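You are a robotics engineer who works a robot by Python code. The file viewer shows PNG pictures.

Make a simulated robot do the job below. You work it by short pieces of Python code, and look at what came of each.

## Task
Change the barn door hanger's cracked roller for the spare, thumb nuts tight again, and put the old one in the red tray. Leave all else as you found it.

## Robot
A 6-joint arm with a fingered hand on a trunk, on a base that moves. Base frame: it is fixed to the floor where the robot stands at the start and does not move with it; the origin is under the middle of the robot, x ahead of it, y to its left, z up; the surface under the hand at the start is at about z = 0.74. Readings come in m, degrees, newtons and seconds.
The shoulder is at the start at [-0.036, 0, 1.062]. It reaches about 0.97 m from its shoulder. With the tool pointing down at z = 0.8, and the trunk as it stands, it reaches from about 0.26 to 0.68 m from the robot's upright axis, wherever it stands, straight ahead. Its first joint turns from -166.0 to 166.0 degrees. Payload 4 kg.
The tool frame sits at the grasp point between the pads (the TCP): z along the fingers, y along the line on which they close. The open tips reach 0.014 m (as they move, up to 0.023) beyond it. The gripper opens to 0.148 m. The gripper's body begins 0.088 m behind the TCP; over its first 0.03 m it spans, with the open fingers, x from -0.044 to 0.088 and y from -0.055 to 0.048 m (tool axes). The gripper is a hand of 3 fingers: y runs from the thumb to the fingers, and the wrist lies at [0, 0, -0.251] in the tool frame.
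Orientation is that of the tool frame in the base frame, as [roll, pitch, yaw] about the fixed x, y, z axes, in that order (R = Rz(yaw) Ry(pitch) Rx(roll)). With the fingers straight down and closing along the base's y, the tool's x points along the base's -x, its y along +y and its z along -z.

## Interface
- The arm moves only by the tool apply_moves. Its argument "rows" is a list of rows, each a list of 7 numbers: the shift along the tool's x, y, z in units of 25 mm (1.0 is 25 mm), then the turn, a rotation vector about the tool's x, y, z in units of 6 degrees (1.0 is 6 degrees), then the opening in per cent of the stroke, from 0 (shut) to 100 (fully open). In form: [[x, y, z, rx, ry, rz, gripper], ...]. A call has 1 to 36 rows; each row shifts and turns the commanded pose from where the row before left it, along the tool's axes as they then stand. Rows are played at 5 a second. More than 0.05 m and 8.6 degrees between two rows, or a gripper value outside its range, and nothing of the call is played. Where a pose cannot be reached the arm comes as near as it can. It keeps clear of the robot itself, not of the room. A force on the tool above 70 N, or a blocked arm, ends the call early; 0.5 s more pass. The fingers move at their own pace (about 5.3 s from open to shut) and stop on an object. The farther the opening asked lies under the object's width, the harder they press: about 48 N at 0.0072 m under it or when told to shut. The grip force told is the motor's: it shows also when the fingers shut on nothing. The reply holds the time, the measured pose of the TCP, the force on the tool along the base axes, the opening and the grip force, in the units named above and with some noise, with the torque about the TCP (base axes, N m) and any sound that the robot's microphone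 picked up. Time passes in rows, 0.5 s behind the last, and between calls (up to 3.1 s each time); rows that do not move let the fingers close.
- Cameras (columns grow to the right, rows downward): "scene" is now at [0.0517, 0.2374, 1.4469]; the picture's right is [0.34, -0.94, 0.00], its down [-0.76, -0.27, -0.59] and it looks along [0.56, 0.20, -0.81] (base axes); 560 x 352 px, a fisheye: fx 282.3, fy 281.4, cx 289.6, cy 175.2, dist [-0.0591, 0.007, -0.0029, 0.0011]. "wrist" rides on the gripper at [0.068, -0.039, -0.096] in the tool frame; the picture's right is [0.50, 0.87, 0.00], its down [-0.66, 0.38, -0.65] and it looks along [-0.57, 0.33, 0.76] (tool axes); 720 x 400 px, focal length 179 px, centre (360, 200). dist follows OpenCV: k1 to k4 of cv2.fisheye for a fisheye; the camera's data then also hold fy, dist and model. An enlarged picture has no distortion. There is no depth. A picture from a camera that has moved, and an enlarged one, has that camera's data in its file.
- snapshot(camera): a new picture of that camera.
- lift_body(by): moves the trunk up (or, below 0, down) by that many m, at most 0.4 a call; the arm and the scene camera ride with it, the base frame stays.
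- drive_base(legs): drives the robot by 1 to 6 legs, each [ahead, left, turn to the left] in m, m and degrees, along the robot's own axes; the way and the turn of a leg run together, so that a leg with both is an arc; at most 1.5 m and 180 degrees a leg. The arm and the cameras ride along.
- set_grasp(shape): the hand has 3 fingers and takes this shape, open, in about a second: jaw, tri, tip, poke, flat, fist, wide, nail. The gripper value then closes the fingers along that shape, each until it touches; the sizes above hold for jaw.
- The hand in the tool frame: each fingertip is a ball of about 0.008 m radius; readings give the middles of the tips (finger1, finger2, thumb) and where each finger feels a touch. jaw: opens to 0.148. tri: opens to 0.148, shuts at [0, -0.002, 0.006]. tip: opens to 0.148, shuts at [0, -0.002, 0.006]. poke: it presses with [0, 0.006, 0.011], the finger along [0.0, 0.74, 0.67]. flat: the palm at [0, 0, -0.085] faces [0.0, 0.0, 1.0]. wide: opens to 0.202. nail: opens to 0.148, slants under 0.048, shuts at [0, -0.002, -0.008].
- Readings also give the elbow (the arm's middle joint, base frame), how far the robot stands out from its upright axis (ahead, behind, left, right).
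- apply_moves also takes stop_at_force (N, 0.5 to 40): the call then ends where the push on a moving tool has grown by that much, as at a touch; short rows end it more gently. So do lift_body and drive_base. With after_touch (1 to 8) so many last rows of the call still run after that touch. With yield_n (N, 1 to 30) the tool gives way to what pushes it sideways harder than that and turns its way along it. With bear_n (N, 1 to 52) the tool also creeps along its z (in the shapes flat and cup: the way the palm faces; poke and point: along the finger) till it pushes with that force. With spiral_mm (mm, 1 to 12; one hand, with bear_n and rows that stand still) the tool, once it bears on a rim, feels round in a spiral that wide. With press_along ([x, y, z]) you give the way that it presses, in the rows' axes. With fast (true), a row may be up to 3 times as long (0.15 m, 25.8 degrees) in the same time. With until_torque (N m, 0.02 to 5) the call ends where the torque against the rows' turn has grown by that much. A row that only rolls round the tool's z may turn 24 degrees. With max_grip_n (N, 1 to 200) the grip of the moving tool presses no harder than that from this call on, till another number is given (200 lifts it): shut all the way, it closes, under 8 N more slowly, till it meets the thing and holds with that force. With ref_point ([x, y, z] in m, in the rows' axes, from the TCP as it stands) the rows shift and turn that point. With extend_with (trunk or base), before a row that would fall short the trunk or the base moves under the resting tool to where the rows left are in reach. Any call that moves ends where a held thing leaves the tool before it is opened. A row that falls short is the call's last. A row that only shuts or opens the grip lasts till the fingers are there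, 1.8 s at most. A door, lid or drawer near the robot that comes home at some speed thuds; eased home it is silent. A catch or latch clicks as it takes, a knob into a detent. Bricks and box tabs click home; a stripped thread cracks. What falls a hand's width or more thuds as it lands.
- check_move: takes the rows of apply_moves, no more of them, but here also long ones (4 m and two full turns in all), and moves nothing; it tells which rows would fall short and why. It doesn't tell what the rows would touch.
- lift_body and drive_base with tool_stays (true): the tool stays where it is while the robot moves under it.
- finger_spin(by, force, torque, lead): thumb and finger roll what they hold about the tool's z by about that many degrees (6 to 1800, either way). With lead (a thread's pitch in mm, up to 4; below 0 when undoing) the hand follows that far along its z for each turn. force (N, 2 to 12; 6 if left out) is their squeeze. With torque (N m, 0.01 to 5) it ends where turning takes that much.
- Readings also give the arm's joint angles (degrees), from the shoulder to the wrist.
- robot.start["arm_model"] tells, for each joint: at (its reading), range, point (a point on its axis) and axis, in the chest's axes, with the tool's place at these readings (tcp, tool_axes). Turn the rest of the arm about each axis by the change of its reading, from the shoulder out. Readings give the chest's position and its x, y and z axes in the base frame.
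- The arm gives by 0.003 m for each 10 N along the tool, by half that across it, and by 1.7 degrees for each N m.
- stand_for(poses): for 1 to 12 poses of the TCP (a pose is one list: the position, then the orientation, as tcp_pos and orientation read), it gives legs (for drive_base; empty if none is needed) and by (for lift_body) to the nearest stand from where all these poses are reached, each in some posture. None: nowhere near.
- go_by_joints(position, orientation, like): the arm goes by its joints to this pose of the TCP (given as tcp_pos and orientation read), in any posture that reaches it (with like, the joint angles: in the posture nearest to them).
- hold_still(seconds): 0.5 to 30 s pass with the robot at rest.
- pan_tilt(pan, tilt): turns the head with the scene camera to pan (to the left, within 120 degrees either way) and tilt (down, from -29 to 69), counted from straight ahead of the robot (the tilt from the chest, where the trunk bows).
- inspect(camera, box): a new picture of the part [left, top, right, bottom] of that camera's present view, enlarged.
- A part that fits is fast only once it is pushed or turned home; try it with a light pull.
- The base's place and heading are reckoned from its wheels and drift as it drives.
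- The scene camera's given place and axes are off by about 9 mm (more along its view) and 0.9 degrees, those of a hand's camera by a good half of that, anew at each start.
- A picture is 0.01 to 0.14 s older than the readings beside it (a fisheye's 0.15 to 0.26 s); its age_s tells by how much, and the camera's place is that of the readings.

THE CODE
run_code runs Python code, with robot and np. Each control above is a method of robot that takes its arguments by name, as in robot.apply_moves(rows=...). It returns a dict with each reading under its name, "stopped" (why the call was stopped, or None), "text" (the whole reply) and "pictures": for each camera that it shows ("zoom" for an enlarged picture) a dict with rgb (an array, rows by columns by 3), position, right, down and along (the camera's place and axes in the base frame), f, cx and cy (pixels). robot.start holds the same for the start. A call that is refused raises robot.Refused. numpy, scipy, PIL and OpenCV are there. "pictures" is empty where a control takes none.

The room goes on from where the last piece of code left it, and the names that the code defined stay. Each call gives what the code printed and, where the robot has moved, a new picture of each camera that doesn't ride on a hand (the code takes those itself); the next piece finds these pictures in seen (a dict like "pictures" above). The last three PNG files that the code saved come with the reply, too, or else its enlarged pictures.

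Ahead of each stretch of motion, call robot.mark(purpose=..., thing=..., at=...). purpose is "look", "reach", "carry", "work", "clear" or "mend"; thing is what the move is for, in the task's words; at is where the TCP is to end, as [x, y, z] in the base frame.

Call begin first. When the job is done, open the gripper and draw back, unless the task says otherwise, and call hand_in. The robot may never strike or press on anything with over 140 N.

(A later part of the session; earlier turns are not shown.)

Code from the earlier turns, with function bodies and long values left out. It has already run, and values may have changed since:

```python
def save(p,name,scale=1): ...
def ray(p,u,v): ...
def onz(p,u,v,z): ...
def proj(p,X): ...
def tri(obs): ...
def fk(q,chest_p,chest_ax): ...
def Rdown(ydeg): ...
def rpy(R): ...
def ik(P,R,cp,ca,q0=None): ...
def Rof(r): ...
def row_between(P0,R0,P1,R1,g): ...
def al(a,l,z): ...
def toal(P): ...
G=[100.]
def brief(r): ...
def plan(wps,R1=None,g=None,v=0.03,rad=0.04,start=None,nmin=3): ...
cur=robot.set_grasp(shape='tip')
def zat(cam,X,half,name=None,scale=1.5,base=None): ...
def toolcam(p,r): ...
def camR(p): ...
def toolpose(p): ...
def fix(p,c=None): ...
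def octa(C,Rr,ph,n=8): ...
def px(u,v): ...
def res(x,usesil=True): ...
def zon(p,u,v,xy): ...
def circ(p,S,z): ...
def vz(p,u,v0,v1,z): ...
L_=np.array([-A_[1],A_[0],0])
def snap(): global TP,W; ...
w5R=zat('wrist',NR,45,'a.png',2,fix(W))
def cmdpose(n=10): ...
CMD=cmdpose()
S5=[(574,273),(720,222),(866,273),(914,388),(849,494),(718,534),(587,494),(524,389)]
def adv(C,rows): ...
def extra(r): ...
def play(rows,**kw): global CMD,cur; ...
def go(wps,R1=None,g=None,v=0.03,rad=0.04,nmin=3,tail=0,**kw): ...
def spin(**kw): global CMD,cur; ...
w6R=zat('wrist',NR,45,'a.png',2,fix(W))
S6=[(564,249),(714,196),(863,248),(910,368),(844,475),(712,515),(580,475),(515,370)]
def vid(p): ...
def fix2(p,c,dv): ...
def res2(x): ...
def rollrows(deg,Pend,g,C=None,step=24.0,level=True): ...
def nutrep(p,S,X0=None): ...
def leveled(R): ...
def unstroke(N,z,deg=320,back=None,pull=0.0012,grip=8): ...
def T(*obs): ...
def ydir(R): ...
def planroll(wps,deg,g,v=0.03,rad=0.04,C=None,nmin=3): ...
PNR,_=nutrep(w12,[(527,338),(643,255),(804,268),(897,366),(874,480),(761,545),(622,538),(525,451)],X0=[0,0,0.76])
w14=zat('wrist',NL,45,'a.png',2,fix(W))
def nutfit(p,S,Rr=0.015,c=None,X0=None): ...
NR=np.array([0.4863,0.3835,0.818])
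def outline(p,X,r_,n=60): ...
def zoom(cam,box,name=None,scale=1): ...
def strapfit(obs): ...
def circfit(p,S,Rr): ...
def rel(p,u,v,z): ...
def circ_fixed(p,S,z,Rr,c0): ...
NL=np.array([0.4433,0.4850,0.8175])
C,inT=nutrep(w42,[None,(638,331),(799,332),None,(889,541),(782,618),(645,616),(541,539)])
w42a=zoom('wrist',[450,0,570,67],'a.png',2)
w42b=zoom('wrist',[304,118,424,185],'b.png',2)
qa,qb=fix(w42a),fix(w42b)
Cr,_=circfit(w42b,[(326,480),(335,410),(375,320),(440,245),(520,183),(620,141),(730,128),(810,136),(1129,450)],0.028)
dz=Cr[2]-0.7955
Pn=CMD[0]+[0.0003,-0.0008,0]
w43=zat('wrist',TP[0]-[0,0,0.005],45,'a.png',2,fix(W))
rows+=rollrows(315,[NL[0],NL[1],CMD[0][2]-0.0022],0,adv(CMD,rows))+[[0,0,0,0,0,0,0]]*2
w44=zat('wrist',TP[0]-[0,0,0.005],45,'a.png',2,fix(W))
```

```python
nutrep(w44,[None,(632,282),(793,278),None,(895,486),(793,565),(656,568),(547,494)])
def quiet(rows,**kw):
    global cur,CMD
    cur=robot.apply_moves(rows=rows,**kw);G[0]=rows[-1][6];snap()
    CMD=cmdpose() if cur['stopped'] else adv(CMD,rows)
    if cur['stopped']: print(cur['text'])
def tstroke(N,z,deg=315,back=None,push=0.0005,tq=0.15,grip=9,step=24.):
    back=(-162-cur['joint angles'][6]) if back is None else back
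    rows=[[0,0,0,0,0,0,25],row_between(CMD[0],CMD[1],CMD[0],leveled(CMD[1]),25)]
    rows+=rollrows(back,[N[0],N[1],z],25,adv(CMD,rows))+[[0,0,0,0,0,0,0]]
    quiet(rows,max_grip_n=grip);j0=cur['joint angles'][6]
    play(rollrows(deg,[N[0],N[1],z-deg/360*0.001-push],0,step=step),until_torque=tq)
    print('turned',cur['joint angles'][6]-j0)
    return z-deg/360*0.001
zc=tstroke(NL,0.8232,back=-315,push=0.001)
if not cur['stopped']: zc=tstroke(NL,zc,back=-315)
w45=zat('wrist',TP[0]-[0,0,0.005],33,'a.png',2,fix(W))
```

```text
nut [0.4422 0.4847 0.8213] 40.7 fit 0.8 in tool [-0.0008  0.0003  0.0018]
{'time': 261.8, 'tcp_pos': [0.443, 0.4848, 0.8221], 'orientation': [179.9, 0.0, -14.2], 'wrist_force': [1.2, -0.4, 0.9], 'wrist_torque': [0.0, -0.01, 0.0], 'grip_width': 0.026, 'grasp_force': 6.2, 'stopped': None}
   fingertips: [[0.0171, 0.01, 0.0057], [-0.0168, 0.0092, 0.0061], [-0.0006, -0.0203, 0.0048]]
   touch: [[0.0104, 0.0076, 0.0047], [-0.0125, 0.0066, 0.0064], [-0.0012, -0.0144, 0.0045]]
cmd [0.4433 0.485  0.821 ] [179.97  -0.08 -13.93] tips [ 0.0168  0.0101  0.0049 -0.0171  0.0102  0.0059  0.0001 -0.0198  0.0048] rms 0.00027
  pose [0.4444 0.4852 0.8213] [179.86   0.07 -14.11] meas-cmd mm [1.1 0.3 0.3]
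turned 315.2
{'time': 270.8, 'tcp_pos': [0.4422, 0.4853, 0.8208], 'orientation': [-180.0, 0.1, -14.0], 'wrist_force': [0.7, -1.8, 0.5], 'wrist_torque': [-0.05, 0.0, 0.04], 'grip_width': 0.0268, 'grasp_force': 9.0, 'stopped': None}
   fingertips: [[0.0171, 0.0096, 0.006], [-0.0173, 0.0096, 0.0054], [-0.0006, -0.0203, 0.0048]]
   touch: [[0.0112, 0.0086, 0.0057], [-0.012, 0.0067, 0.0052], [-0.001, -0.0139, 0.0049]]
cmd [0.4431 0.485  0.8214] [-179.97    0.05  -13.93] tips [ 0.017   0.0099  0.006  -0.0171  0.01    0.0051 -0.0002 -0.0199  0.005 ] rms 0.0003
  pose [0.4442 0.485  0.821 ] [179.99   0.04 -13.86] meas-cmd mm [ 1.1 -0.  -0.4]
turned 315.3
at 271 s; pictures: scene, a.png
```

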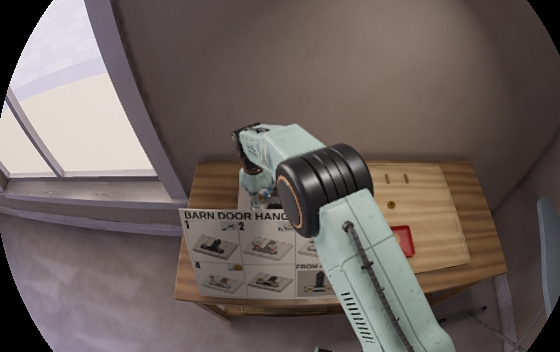

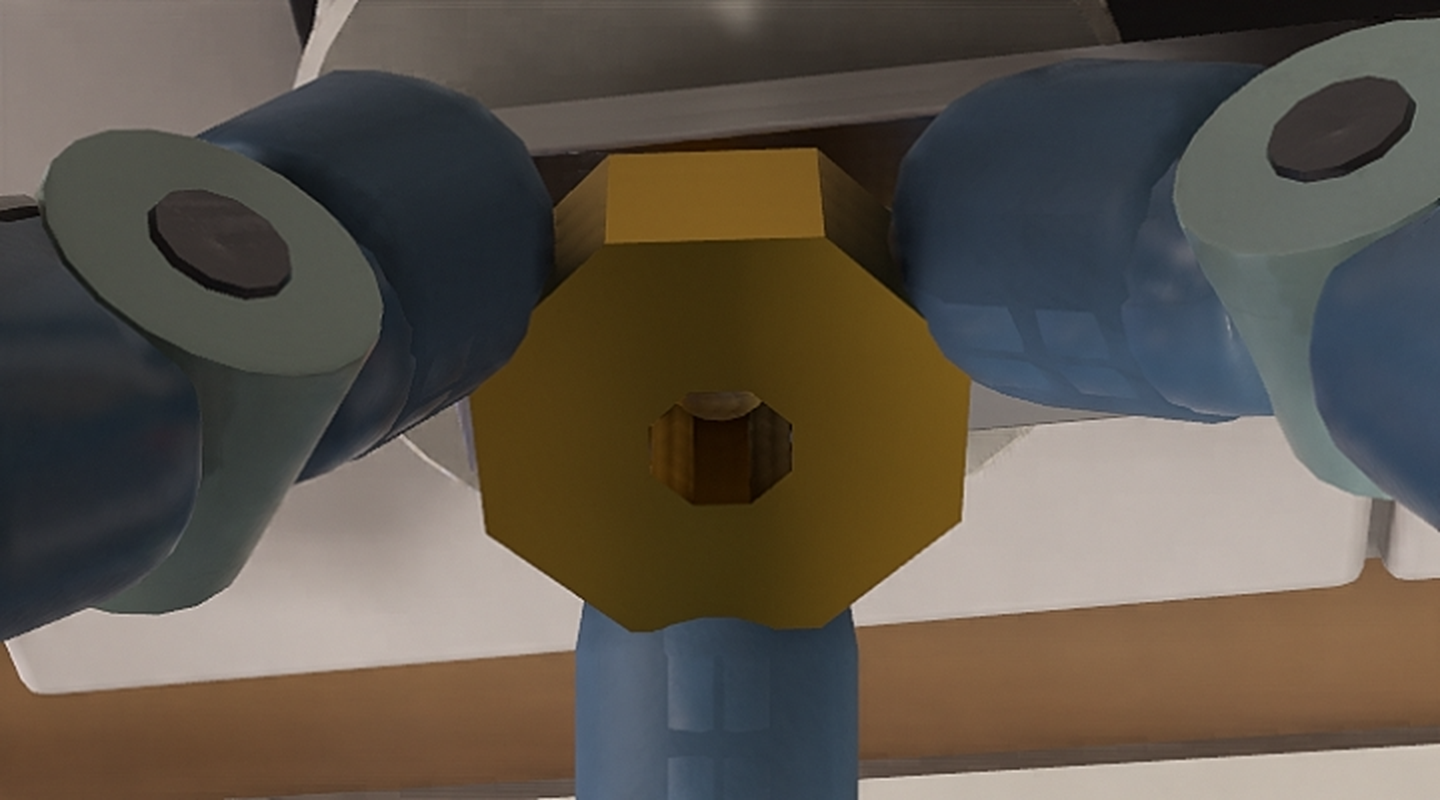

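```python
def depth(p,S,st_):
    C,_=nutrep(p,S);q=fix(p);d=C-q['position'];d[2]=0;d/=np.linalg.norm(d)
    o_,r_=ray(q,st_[0]/2,st_[1]/2);xy=C+0.003*d;t=np.dot(xy[:2]-o_[:2],r_[:2])/np.dot(r_[:2],r_[:2])
    D=C[2]-(o_+t*r_)[2];print('stud depth mm',round(D*1000,2));return D
D0=depth(w14,[(565,299),(698,236),(848,268),(916,376),(868,485),(746,537),(612,510),(534,414)],(723,388))
depth(w5R,S5,(719,383));depth(w6R,S6,(712,362))
D=depth(w45,[None,(605,243),(825,236),None,(962,520),(821,628),(634,632),(486,532)],(722,420))
print(zc)
```

```text
nut [0.4431 0.4846 0.8173] 22.8 fit 1.1 in tool [-0.002   0.0012  0.0022]
stud depth mm 4.92
nut [0.4866 0.3835 0.8181] 23.0 fit 0.8 in tool [-0.0006 -0.0008  0.0019]
stud depth mm 4.85
nut [0.4856 0.3846 0.8175] 23.0 fit 0.6 in tool [ 0.0018 -0.0007  0.0011]
stud depth mm 4.88
nut [0.4433 0.4848 0.8195] 40.5 fit 0.8 in tool [-0.0007  0.0004  0.0015]
stud depth mm 6.68
0.8214500000000001
at 271 s; pictures: none, as the robot has not moved
```

```python
zc=tstroke(NL,0.8212,deg=328,back=-315,push=0)
w46=zat('wrist',TP[0]-[0,0,0.005],33,'a.png',2,fix(W))
```

```text
{'time': 280.0, 'tcp_pos': [0.4428, 0.4858, 0.8209], 'orientation': [179.8, 0.3, -26.8], 'wrist_force': [0.4, 0.5, 0.9], 'wrist_torque': [0.0, 0.01, 0.01], 'grip_width': 0.0251, 'grasp_force': 6.5, 'stopped': None}
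   fingertips: [[0.0173, 0.0101, 0.0061], [-0.0165, 0.0104, 0.0064], [0.0008, -0.0196, 0.0056]]
   touch: [[0.0123, 0.0089, 0.0063], [-0.0133, 0.0068, 0.0062], [-0.0012, -0.014, 0.0062]]
cmd [0.443 0.485 0.82 ] [179.96   0.01 -26.92] tips [ 0.0171  0.0111  0.0061 -0.0172  0.0098  0.006  -0.0002 -0.0201  0.006 ] rms 0.00025
  pose [0.4449 0.4852 0.8198] [179.93   0.32 -26.76] meas-cmd mm [ 1.9  0.2 -0.2]
turned 327.5
at 280 s; pictures: scene, a.png
```

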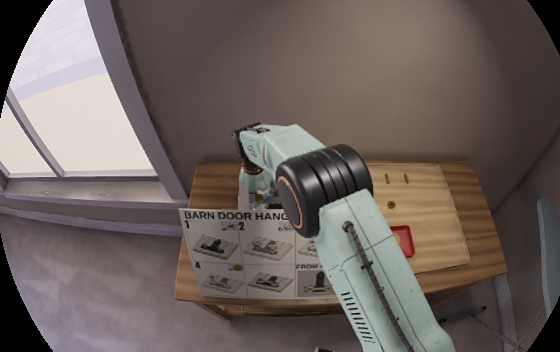

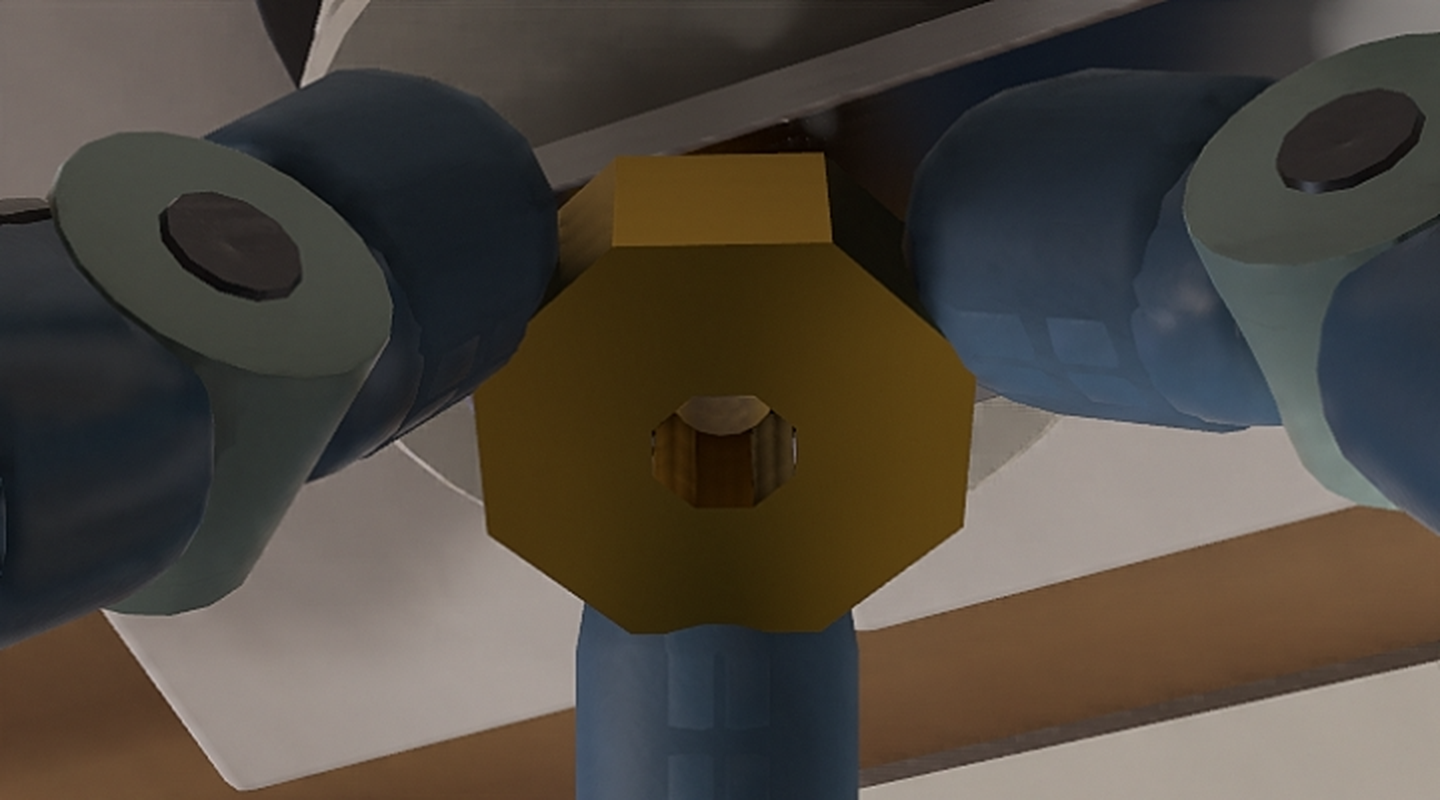

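```python
D=depth(w46,[None,(611,247),(833,243),(976,378),(964,525),(821,632),(631,633),(488,533)],(724,435))
left=(D-0.0049)*360000;print(left)
def final(N,z,left,back,tq=0.15,grip=14):
    rows=[[0,0,0,0,0,0,25],row_between(CMD[0],CMD[1],CMD[0],leveled(CMD[1]),25)]
    rows+=rollrows(back,[N[0],N[1],z],25,adv(CMD,rows))+[[0,0,0,0,0,0,0]]
    quiet(rows,max_grip_n=grip);j0=cur['joint angles'][6]
    fast=max(0,left-60);rows=rollrows(fast,[N[0],N[1],z-left/360*0.001],0) if fast>0 else []
    n=int(min(36-len(rows),(168-j0-fast)//5));rows+=[[0,0,0,0,0,5/6,0]]*n
    play(rows,until_torque=tq);print('turned',cur['joint angles'][6]-j0,cur['joint angles'][6])
final(NL,0.8202,left,-330)
w47=zat('wrist',TP[0]-[0,0,0.005],33,'a.png',2,fix(W))
```

```text
nut [0.4436 0.4849 0.8182] 26.5 fit 4.6 in tool [-0.0011  0.0008  0.0016]
stud depth mm 5.66
274.9839611290173
{'time': 289.4, 'tcp_pos': [0.4419, 0.4921, 0.8196], 'orientation': [179.5, -0.5, 117.0], 'wrist_force': [-2.7, 7.0, 0.1], 'wrist_torque': [0.01, -0.08, 0.13], 'grip_width': 0.021, 'grasp_force': 14.0, 'stopped': 'stopped in row 10: the torque grew by the amount asked; the commanded pose is now the measured one'}
   fingertips: [[0.0123, 0.0077, 0.0081], [-0.0238, 0.0076, 0.0063], [-0.0006, -0.0181, 0.0054]]
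   touch: [[0.0077, 0.0097, 0.0153], [-0.0194, 0.0069, 0.0096], [-0.0019, -0.014, 0.005]]
   stopped in row 10: the torque grew by the amount asked; the commanded pose is now the measured one
cmd [0.4421 0.4889 0.8204] [179.78  -0.16 116.63] tips [ 0.0119  0.0071  0.0077 -0.0241  0.007   0.0058 -0.0001 -0.019   0.005 ] rms 0.00025
  pose [0.4412 0.4921 0.8201] [179.59  -0.33 117.2 ] meas-cmd mm [-0.9  3.2 -0.3]
turned 186.2 22.2
at 289 s; pictures: scene, a.png
```

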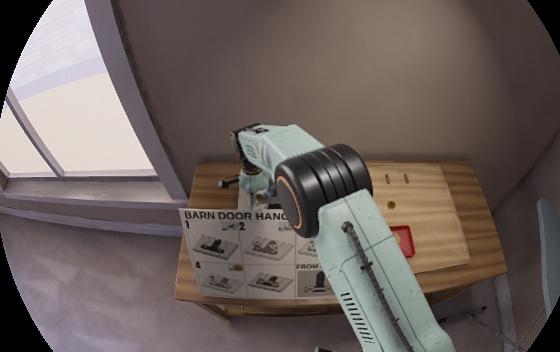

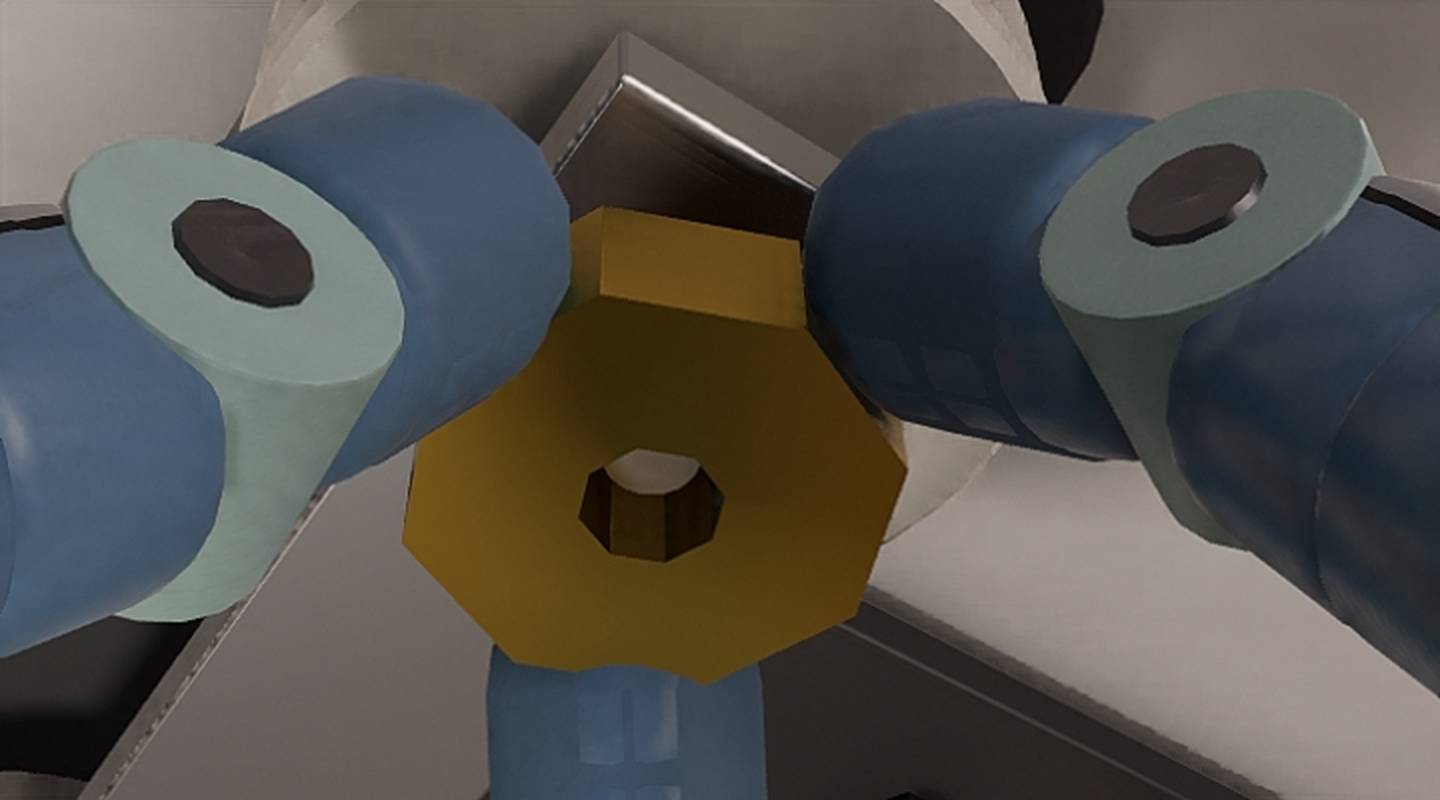

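```python
D=depth(w47,[None,(600,294),(807,330),(908,468),(857,616),(706,686),(515,663),(401,541)],(652,494))
robot.mark(purpose='mend',thing='left thumb nut',at=[NL[0],NL[1],0.8212])
rows=[[0,0,0,0,0,0,28]]
rows+=plan([[NL[0],NL[1],0.8212]],leveled(CMD[1]),28,start=CMD,nmin=3)
play(rows)
w48=zat('wrist',TP[0]-[0,0,0.005],33,'a.png',2,fix(W))
s48=zoom('scene',[235,175,285,220],'c.png',2)
```

```text
nut [0.4437 0.4858 0.818 ] 22.6 fit 3.6 in tool [-0.0067 -0.0006  0.0021]
stud depth mm 4.86
{'time': 292.1, 'tcp_pos': [0.4427, 0.4848, 0.8207], 'orientation': [-179.9, 0.1, 116.7], 'wrist_force': [-0.1, -0.2, 0.3], 'wrist_torque': [0.01, 0.0, 0.0], 'grip_width': 0.0424, 'grasp_force': 0.1, 'stopped': None}
   fingertips: [[0.0256, 0.0149, 0.0058], [-0.0249, 0.0151, 0.0062], [-0.0004, -0.0278, 0.0058]]
  pose [0.4437 0.4853 0.8207] [-179.86    0.12  116.6 ] meas-cmd mm [ 0.4  0.3 -0.5]
at 292 s; pictures: scene, a.png, c.png
```

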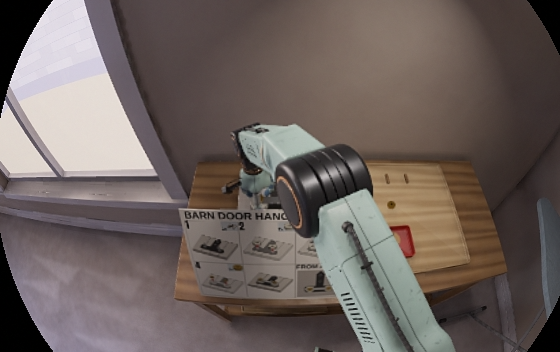

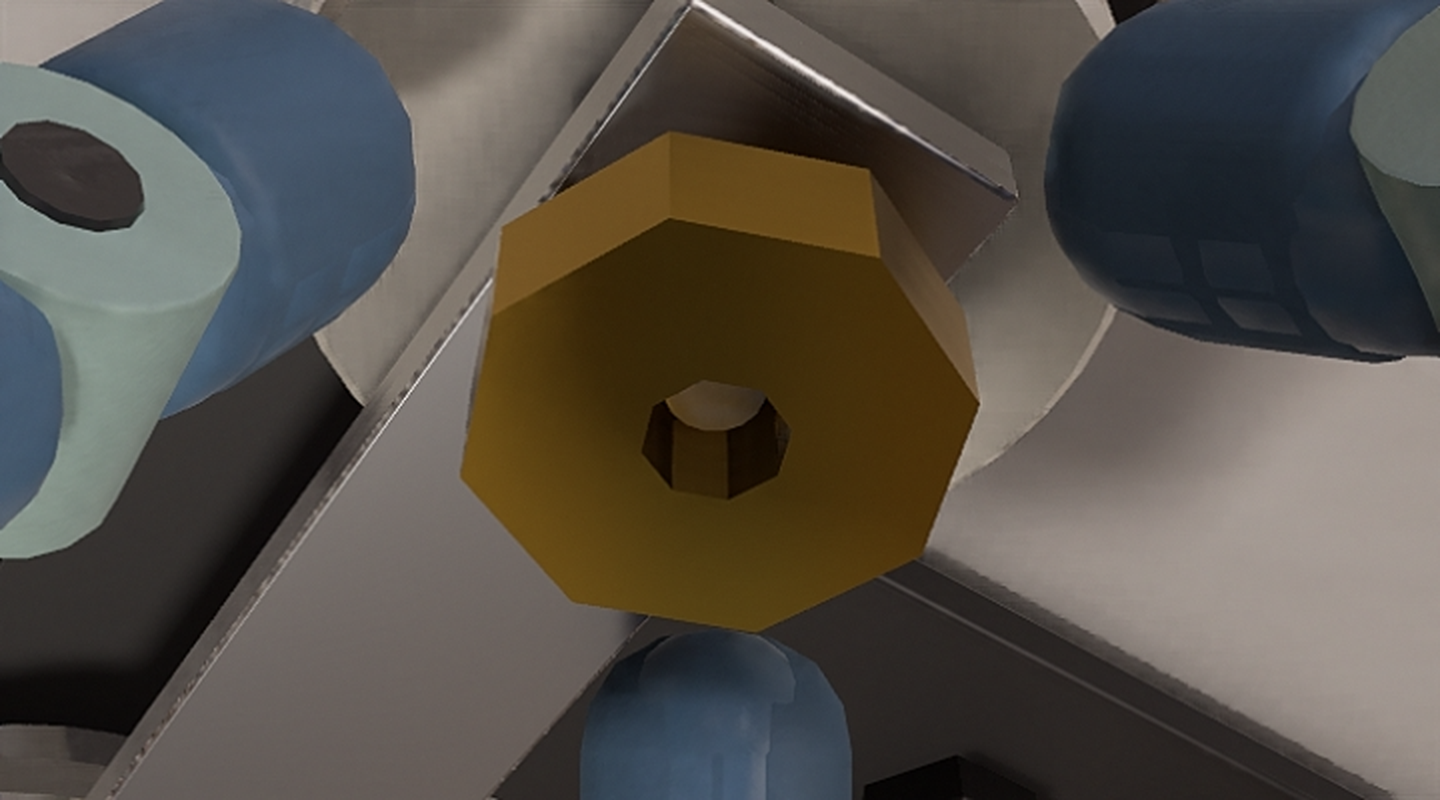

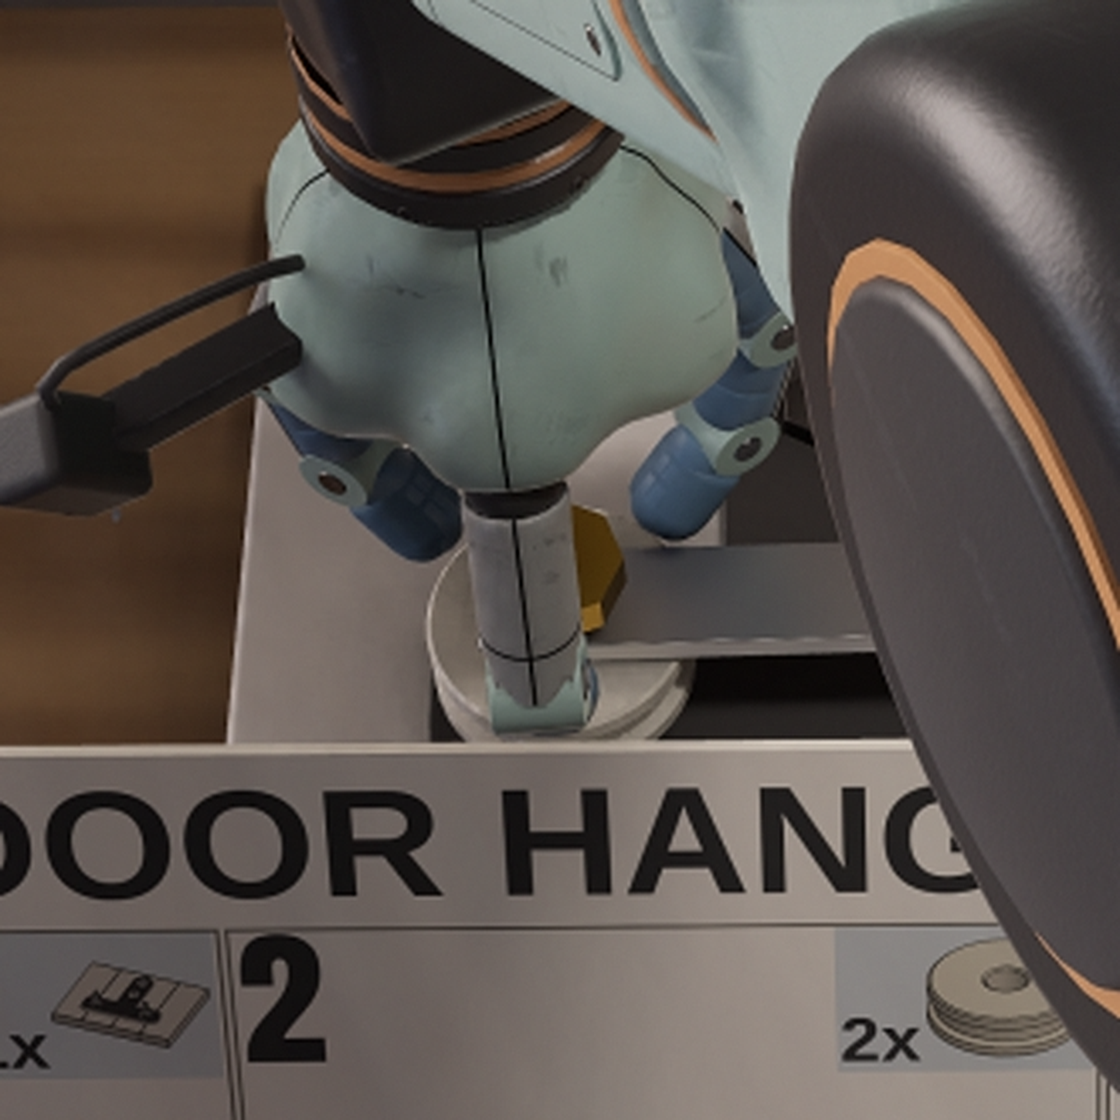

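```python
D=depth(w48,[(492,316),(670,218),(880,257),(980,403),(922,556),(758,632),(573,601),(460,473)],(716,430))
robot.mark(purpose='work',thing='left thumb nut',at=[NL[0],NL[1],0.821])
quiet([[0,0,0,0,0,0,0]],max_grip_n=12);j0=cur['joint angles'][6]
play([[0,0,0,0,0,0.4,0]]*25,until_torque=0.14);print(cur['joint angles'][6]-j0)
w49=zat('wrist',TP[0]-[0,0,0.005],33,'a.png',2,fix(W))
```

```text
nut [0.4445 0.4846 0.8181] 21.5 fit 1.4 in tool [-0.001   0.0004  0.0026]
stud depth mm 4.92
{'time': 300.2, 'tcp_pos': [0.443, 0.4854, 0.8204], 'orientation': [179.9, 0.0, 76.4], 'wrist_force': [-0.7, 1.5, -0.5], 'wrist_torque': [0.01, 0.07, 0.15], 'grip_width': 0.0254, 'grasp_force': 12.5, 'stopped': 'stopped in row 18: the torque grew by the amount asked; the commanded pose is now the measured one'}
   fingertips: [[0.0143, 0.0099, 0.0052], [-0.0167, 0.0111, 0.0048], [-0.0002, -0.0187, 0.0043]]
   touch: [[0.0099, 0.0081, 0.0048], [-0.0138, 0.0091, 0.0053], [-0.0015, -0.0136, 0.0044]]
   stopped in row 18: the torque grew by the amount asked; the commanded pose is now the measured one
cmd [0.4431 0.4861 0.8207] [179.86  -0.07  75.92] tips [ 0.0151  0.01    0.0051 -0.017   0.0109  0.0051 -0.0001 -0.0188  0.0051] rms 0.00028
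  pose [0.4428 0.4868 0.8182] [179.79  -0.13  76.31] meas-cmd mm [-0.3  0.7 -2.5]
40.5
at 300 s; pictures: scene, a.png
```

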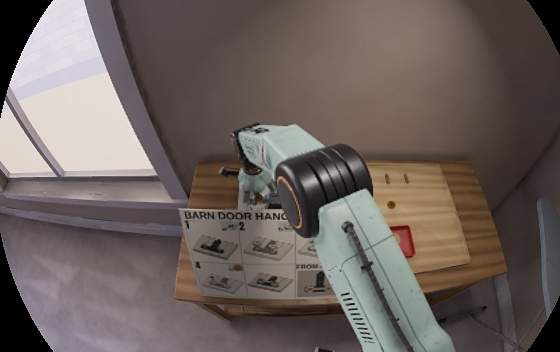

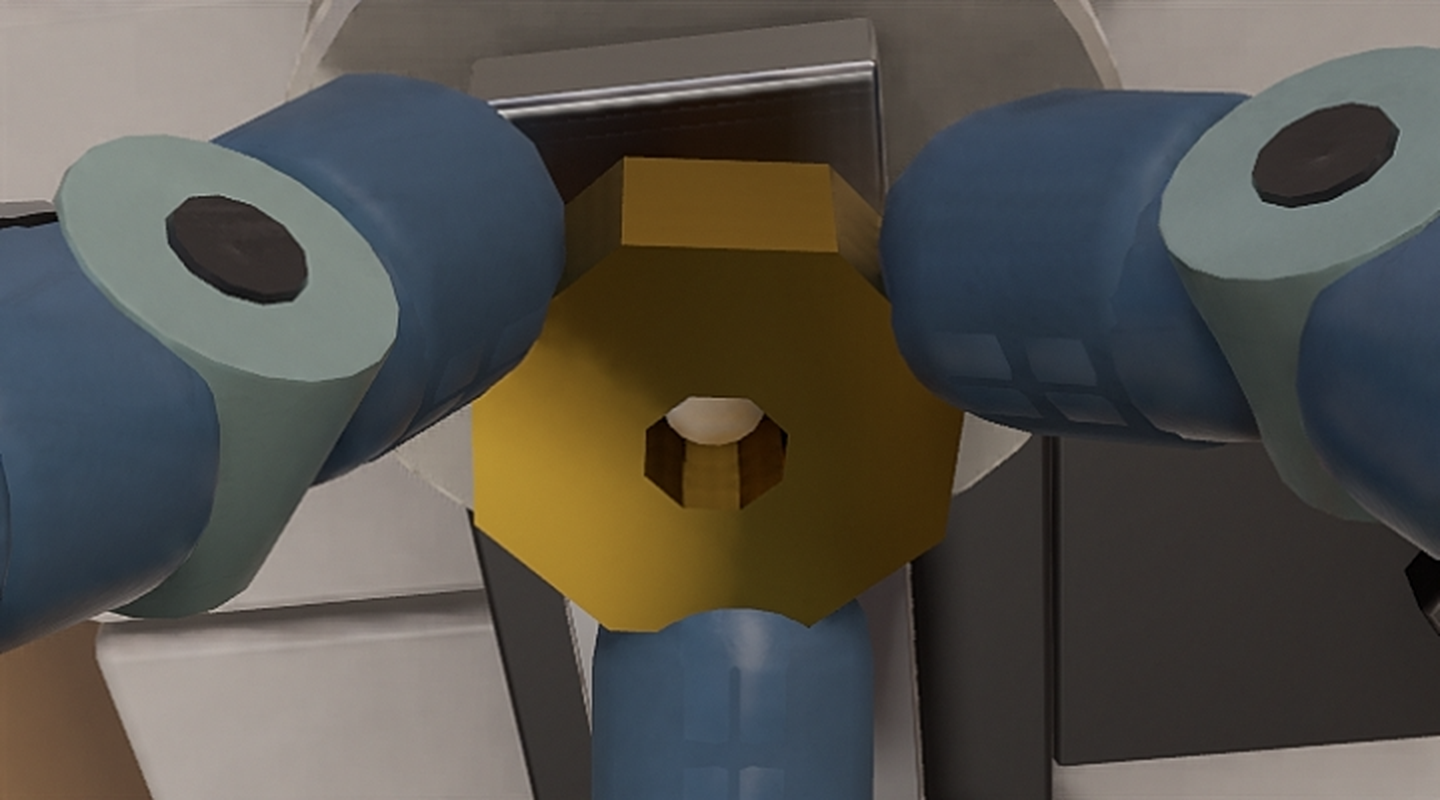

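```python
D=depth(w49,[None,(620,245),(838,253),None,(947,539),None,(609,631),(474,523)],(714,445))
robot.mark(purpose='clear',thing='left thumb nut',at=list(CMD[0]))
play([[0,0,0,0,0,0,28]])
w50=zat('wrist',TP[0]-[0,0,0.005],33,'b.png',2,fix(W))
robot.mark(purpose='reach',thing='right thumb nut',at=list(PNR+[0,0,0.002]))
# a flat of the parked nut should face the camera: camera direction = ydir+120
yd=(-154.7+22.5-120)%45+45;print(yd)
play(planroll([[NL[0],NL[1],0.868],[PNR[0],PNR[1],0.85],[PNR[0],PNR[1],0.779]],ydir(CMD[1])-yd,28,v=0.028,rad=0.04));print(cur['joint angles'])
w51=zat('wrist',PNR,45,'a.png',2,fix(W))
s51=zoom('scene',[245,165,305,220],'c.png',2)
```

```text
nut [0.443  0.485  0.8161] 36.2 fit 0.9 in tool [-0.0017  0.0006  0.0021]
stud depth mm 4.83
{'time': 301.3, 'tcp_pos': [0.443, 0.4849, 0.8204], 'orientation': [179.8, -0.2, 76.1], 'wrist_force': [0.0, -0.4, 0.6], 'wrist_torque': [0.01, -0.01, -0.02], 'grip_width': 0.0422, 'grasp_force': 0.1, 'stopped': None}
   mean force: [-0.21, 0.56, 0.06]
   fingertips: [[0.0247, 0.0148, 0.0062], [-0.0252, 0.0151, 0.0056], [-0.0004, -0.0294, 0.0062]]
  pose [0.4419 0.4861 0.8204] [179.83  -0.11  76.1 ] meas-cmd mm [-1.2  0.  -0.3]
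62.80000000000001
{'time': 305.8, 'tcp_pos': [0.6099, 0.0707, 0.7806], 'orientation': [-179.8, -0.2, 152.7], 'wrist_force': [0.0, 1.0, 0.4], 'wrist_torque': [0.01, 0.01, -0.01], 'grip_width': 0.0423, 'grasp_force': 0.0, 'stopped': None}
   fingertips: [[0.0255, 0.015, 0.005], [-0.0252, 0.0151, 0.0056], [-0.0004, -0.0294, 0.0062]]
  pose [0.6101 0.0686 0.7781] [-179.89   -0.25  152.62] meas-cmd mm [-0.1 -1.6 -0.9]
[-6.4, 65.2, 0.0, 68.7, -0.7, 42.1, -55.8]
at 306 s; pictures: scene, b.png, a.png, c.png
```

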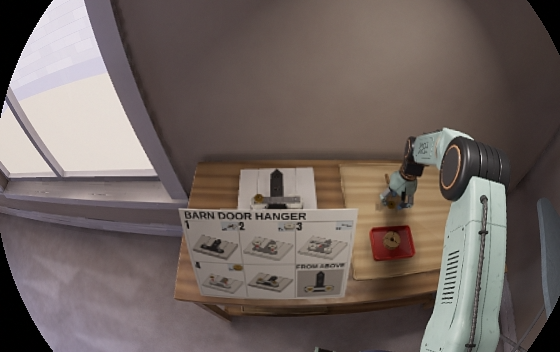

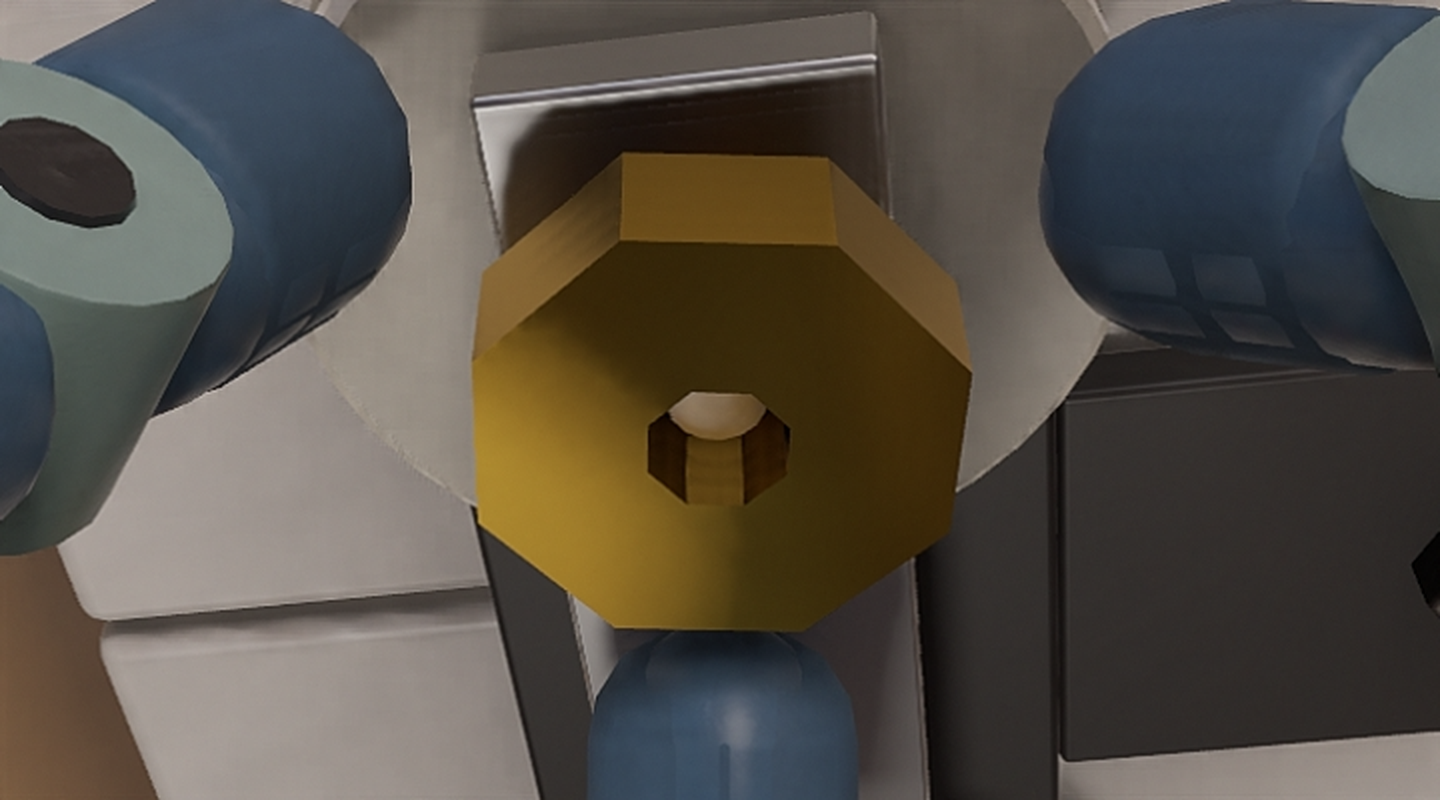

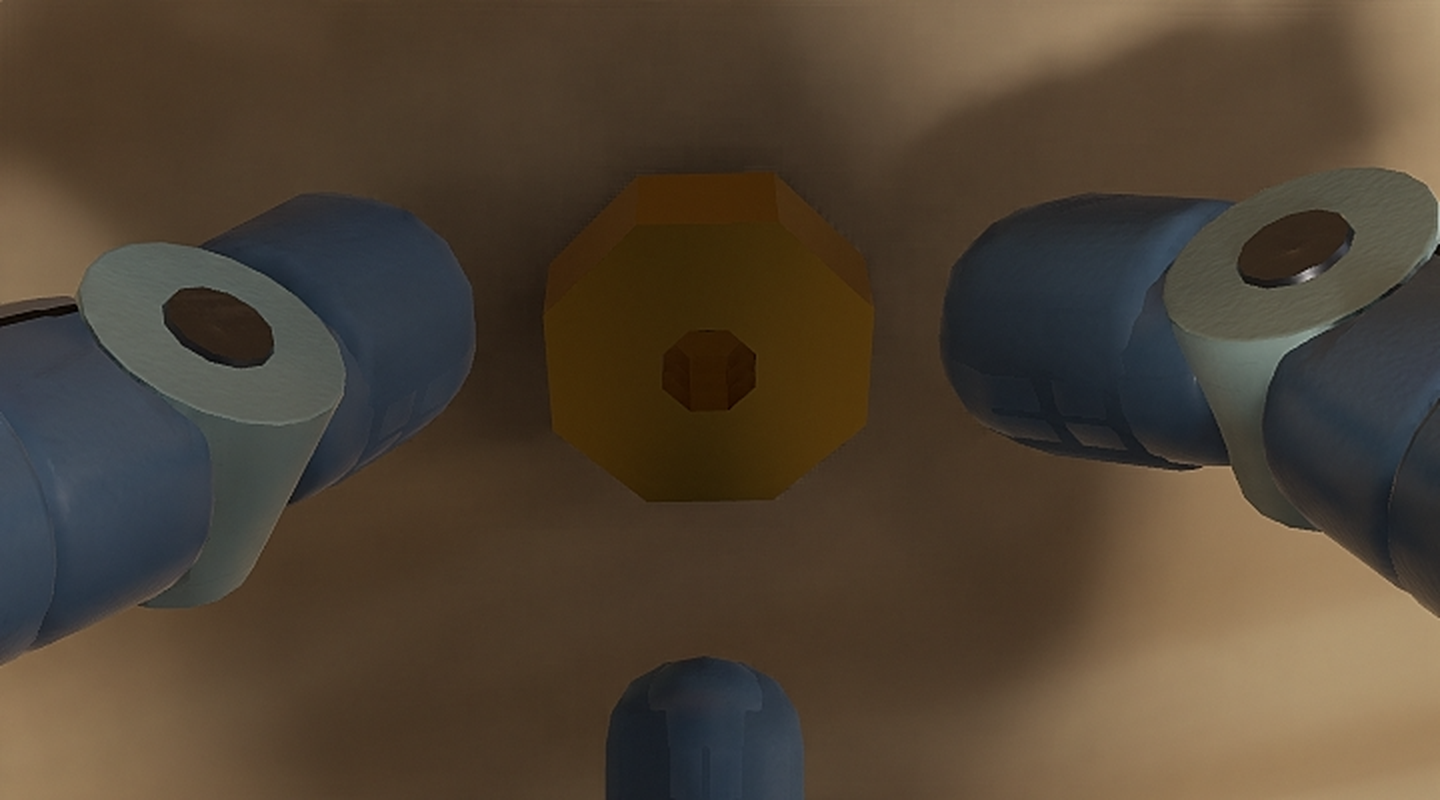

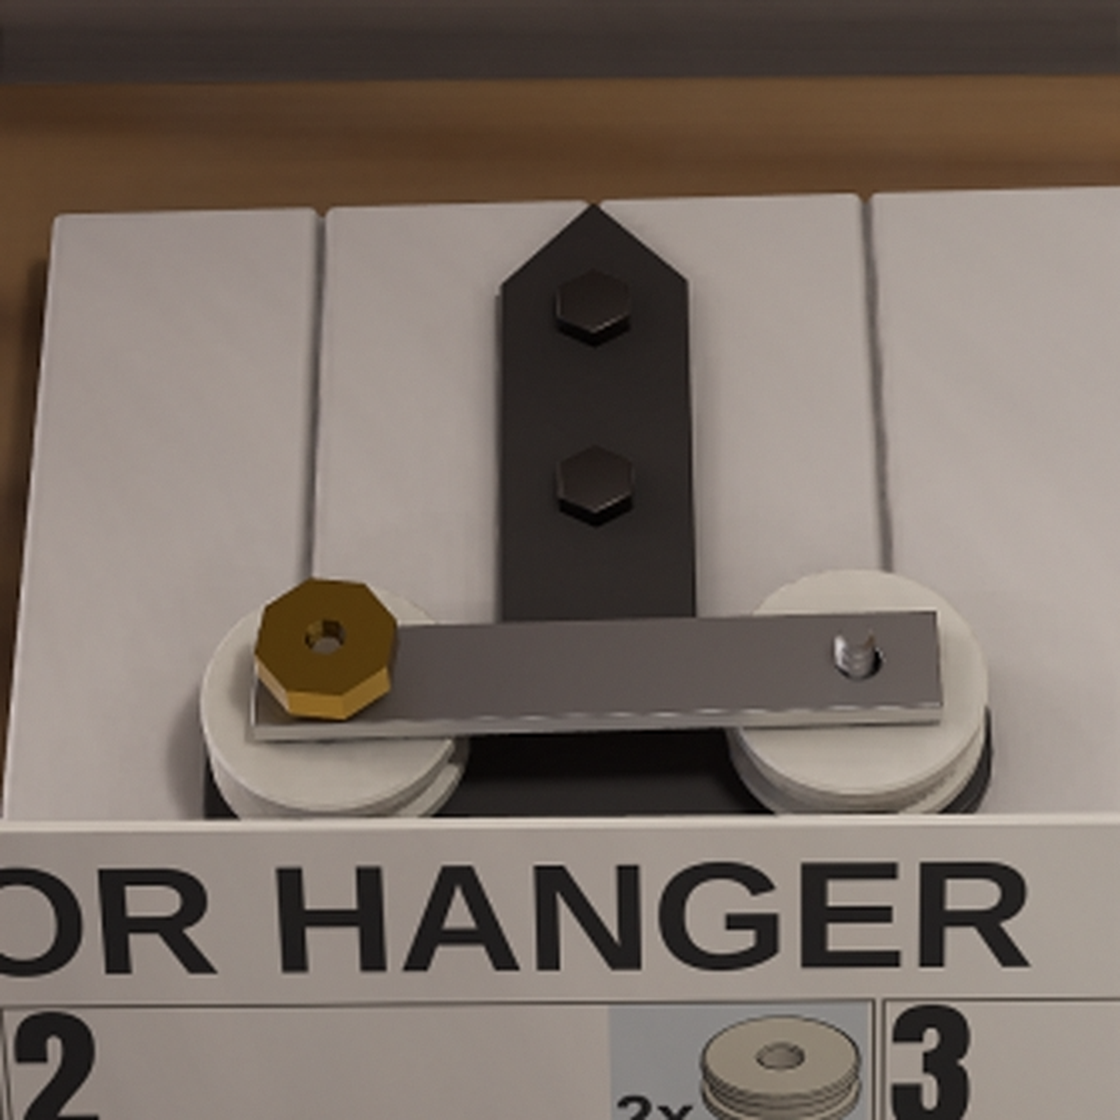

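```python
C,inT=nutrep(w51,[(543,316),(636,225),(779,222),(875,309),(867,424),(774,499),(648,502),(553,430)])
C=(C+CMD[0]+CMD[1]@inT)/2;print(C)
go([[C[0],C[1],C[2]+0.0023]],g=25,v=0.006)
play([[0,0,0,0,0,0,0]]*2,max_grip_n=9)
NR=np.array([0.4861,0.3836,0.8177])
robot.mark(purpose='carry',thing='right thumb nut',at=[NR[0],NR[1],0.825])
play(planroll([[C[0],C[1],0.85],[NR[0],NR[1],0.865],[NR[0],NR[1],0.835]],-140,0,v=0.026,rad=0.04));print(cur['joint angles'])
w52f=W;save(W,'c.png',2)
w52=zat('wrist',TP[0]-[0,0,0.018],50,'a.png',2,fix(W))
```

```text
nut [0.6093 0.0693 0.7564] 26.3 fit 0.5 in tool [0.001  0.0002 0.0218]
[0.6094 0.0701 0.7568]
{'time': 306.9, 'tcp_pos': [0.6096, 0.0699, 0.7601], 'orientation': [-179.8, -0.2, 152.7], 'wrist_force': [0.0, 0.6, 0.8], 'wrist_torque': [0.01, -0.06, -0.03], 'grip_width': 0.0367, 'grasp_force': 0.0, 'stopped': None}
   fingertips: [[0.0235, 0.0125, 0.0054], [-0.0224, 0.0129, 0.0053], [0.0002, -0.0267, 0.0057]]
   touch: [-, [-0.0217, 0.0119, 0.0148], -]
  pose [0.6086 0.07   0.7599] [-179.81   -0.11  152.69] meas-cmd mm [-0.8 -0.1  0.9]
{'time': 308.2, 'tcp_pos': [0.6096, 0.0699, 0.76], 'orientation': [-179.9, -0.1, 152.7], 'wrist_force': [1.6, 0.6, 0.1], 'wrist_torque': [0.01, -0.05, -0.02], 'grip_width': 0.0245, 'grasp_force': 8.9, 'stopped': None}
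   mean force: [-0.19, 0.34, 1.35]
   fingertips: [[0.0175, 0.0091, 0.0052], [-0.017, 0.0095, 0.006], [-0.0002, -0.0187, 0.0056]]
   touch: [[0.0112, 0.0087, 0.005], [-0.013, 0.008, 0.0064], [-0.0015, -0.0143, 0.0063]]
  pose [0.6085 0.07   0.7599] [-179.83   -0.08  152.69] meas-cmd mm [-0.8 -0.1  0.8]
{'time': 312.2, 'tcp_pos': [0.4852, 0.3825, 0.834], 'orientation': [179.8, 0.2, -67.1], 'wrist_force': [-0.6, 0.3, -1.6], 'wrist_torque': [-0.04, -0.01, 0.03], 'grip_width': 0.0248, 'grasp_force': 9.0, 'stopped': None}
   fingertips: [[0.0175, 0.0091, 0.0052], [-0.0175, 0.0098, 0.0053], [-0.0002, -0.0187, 0.0056]]
   touch: [[0.0116, 0.0091, 0.0049], [-0.0123, 0.0069, 0.0063], [-0.0007, -0.0131, 0.0062]]
  pose [0.4855 0.3812 0.8342] [179.73   0.07 -67.2 ] meas-cmd mm [-0.6 -2.4 -0.8]
[-37.5, 59.9, 0.0, 71.3, -3.4, 45.7, -163.1]
at 312 s; pictures: scene, c.png, a.png
```

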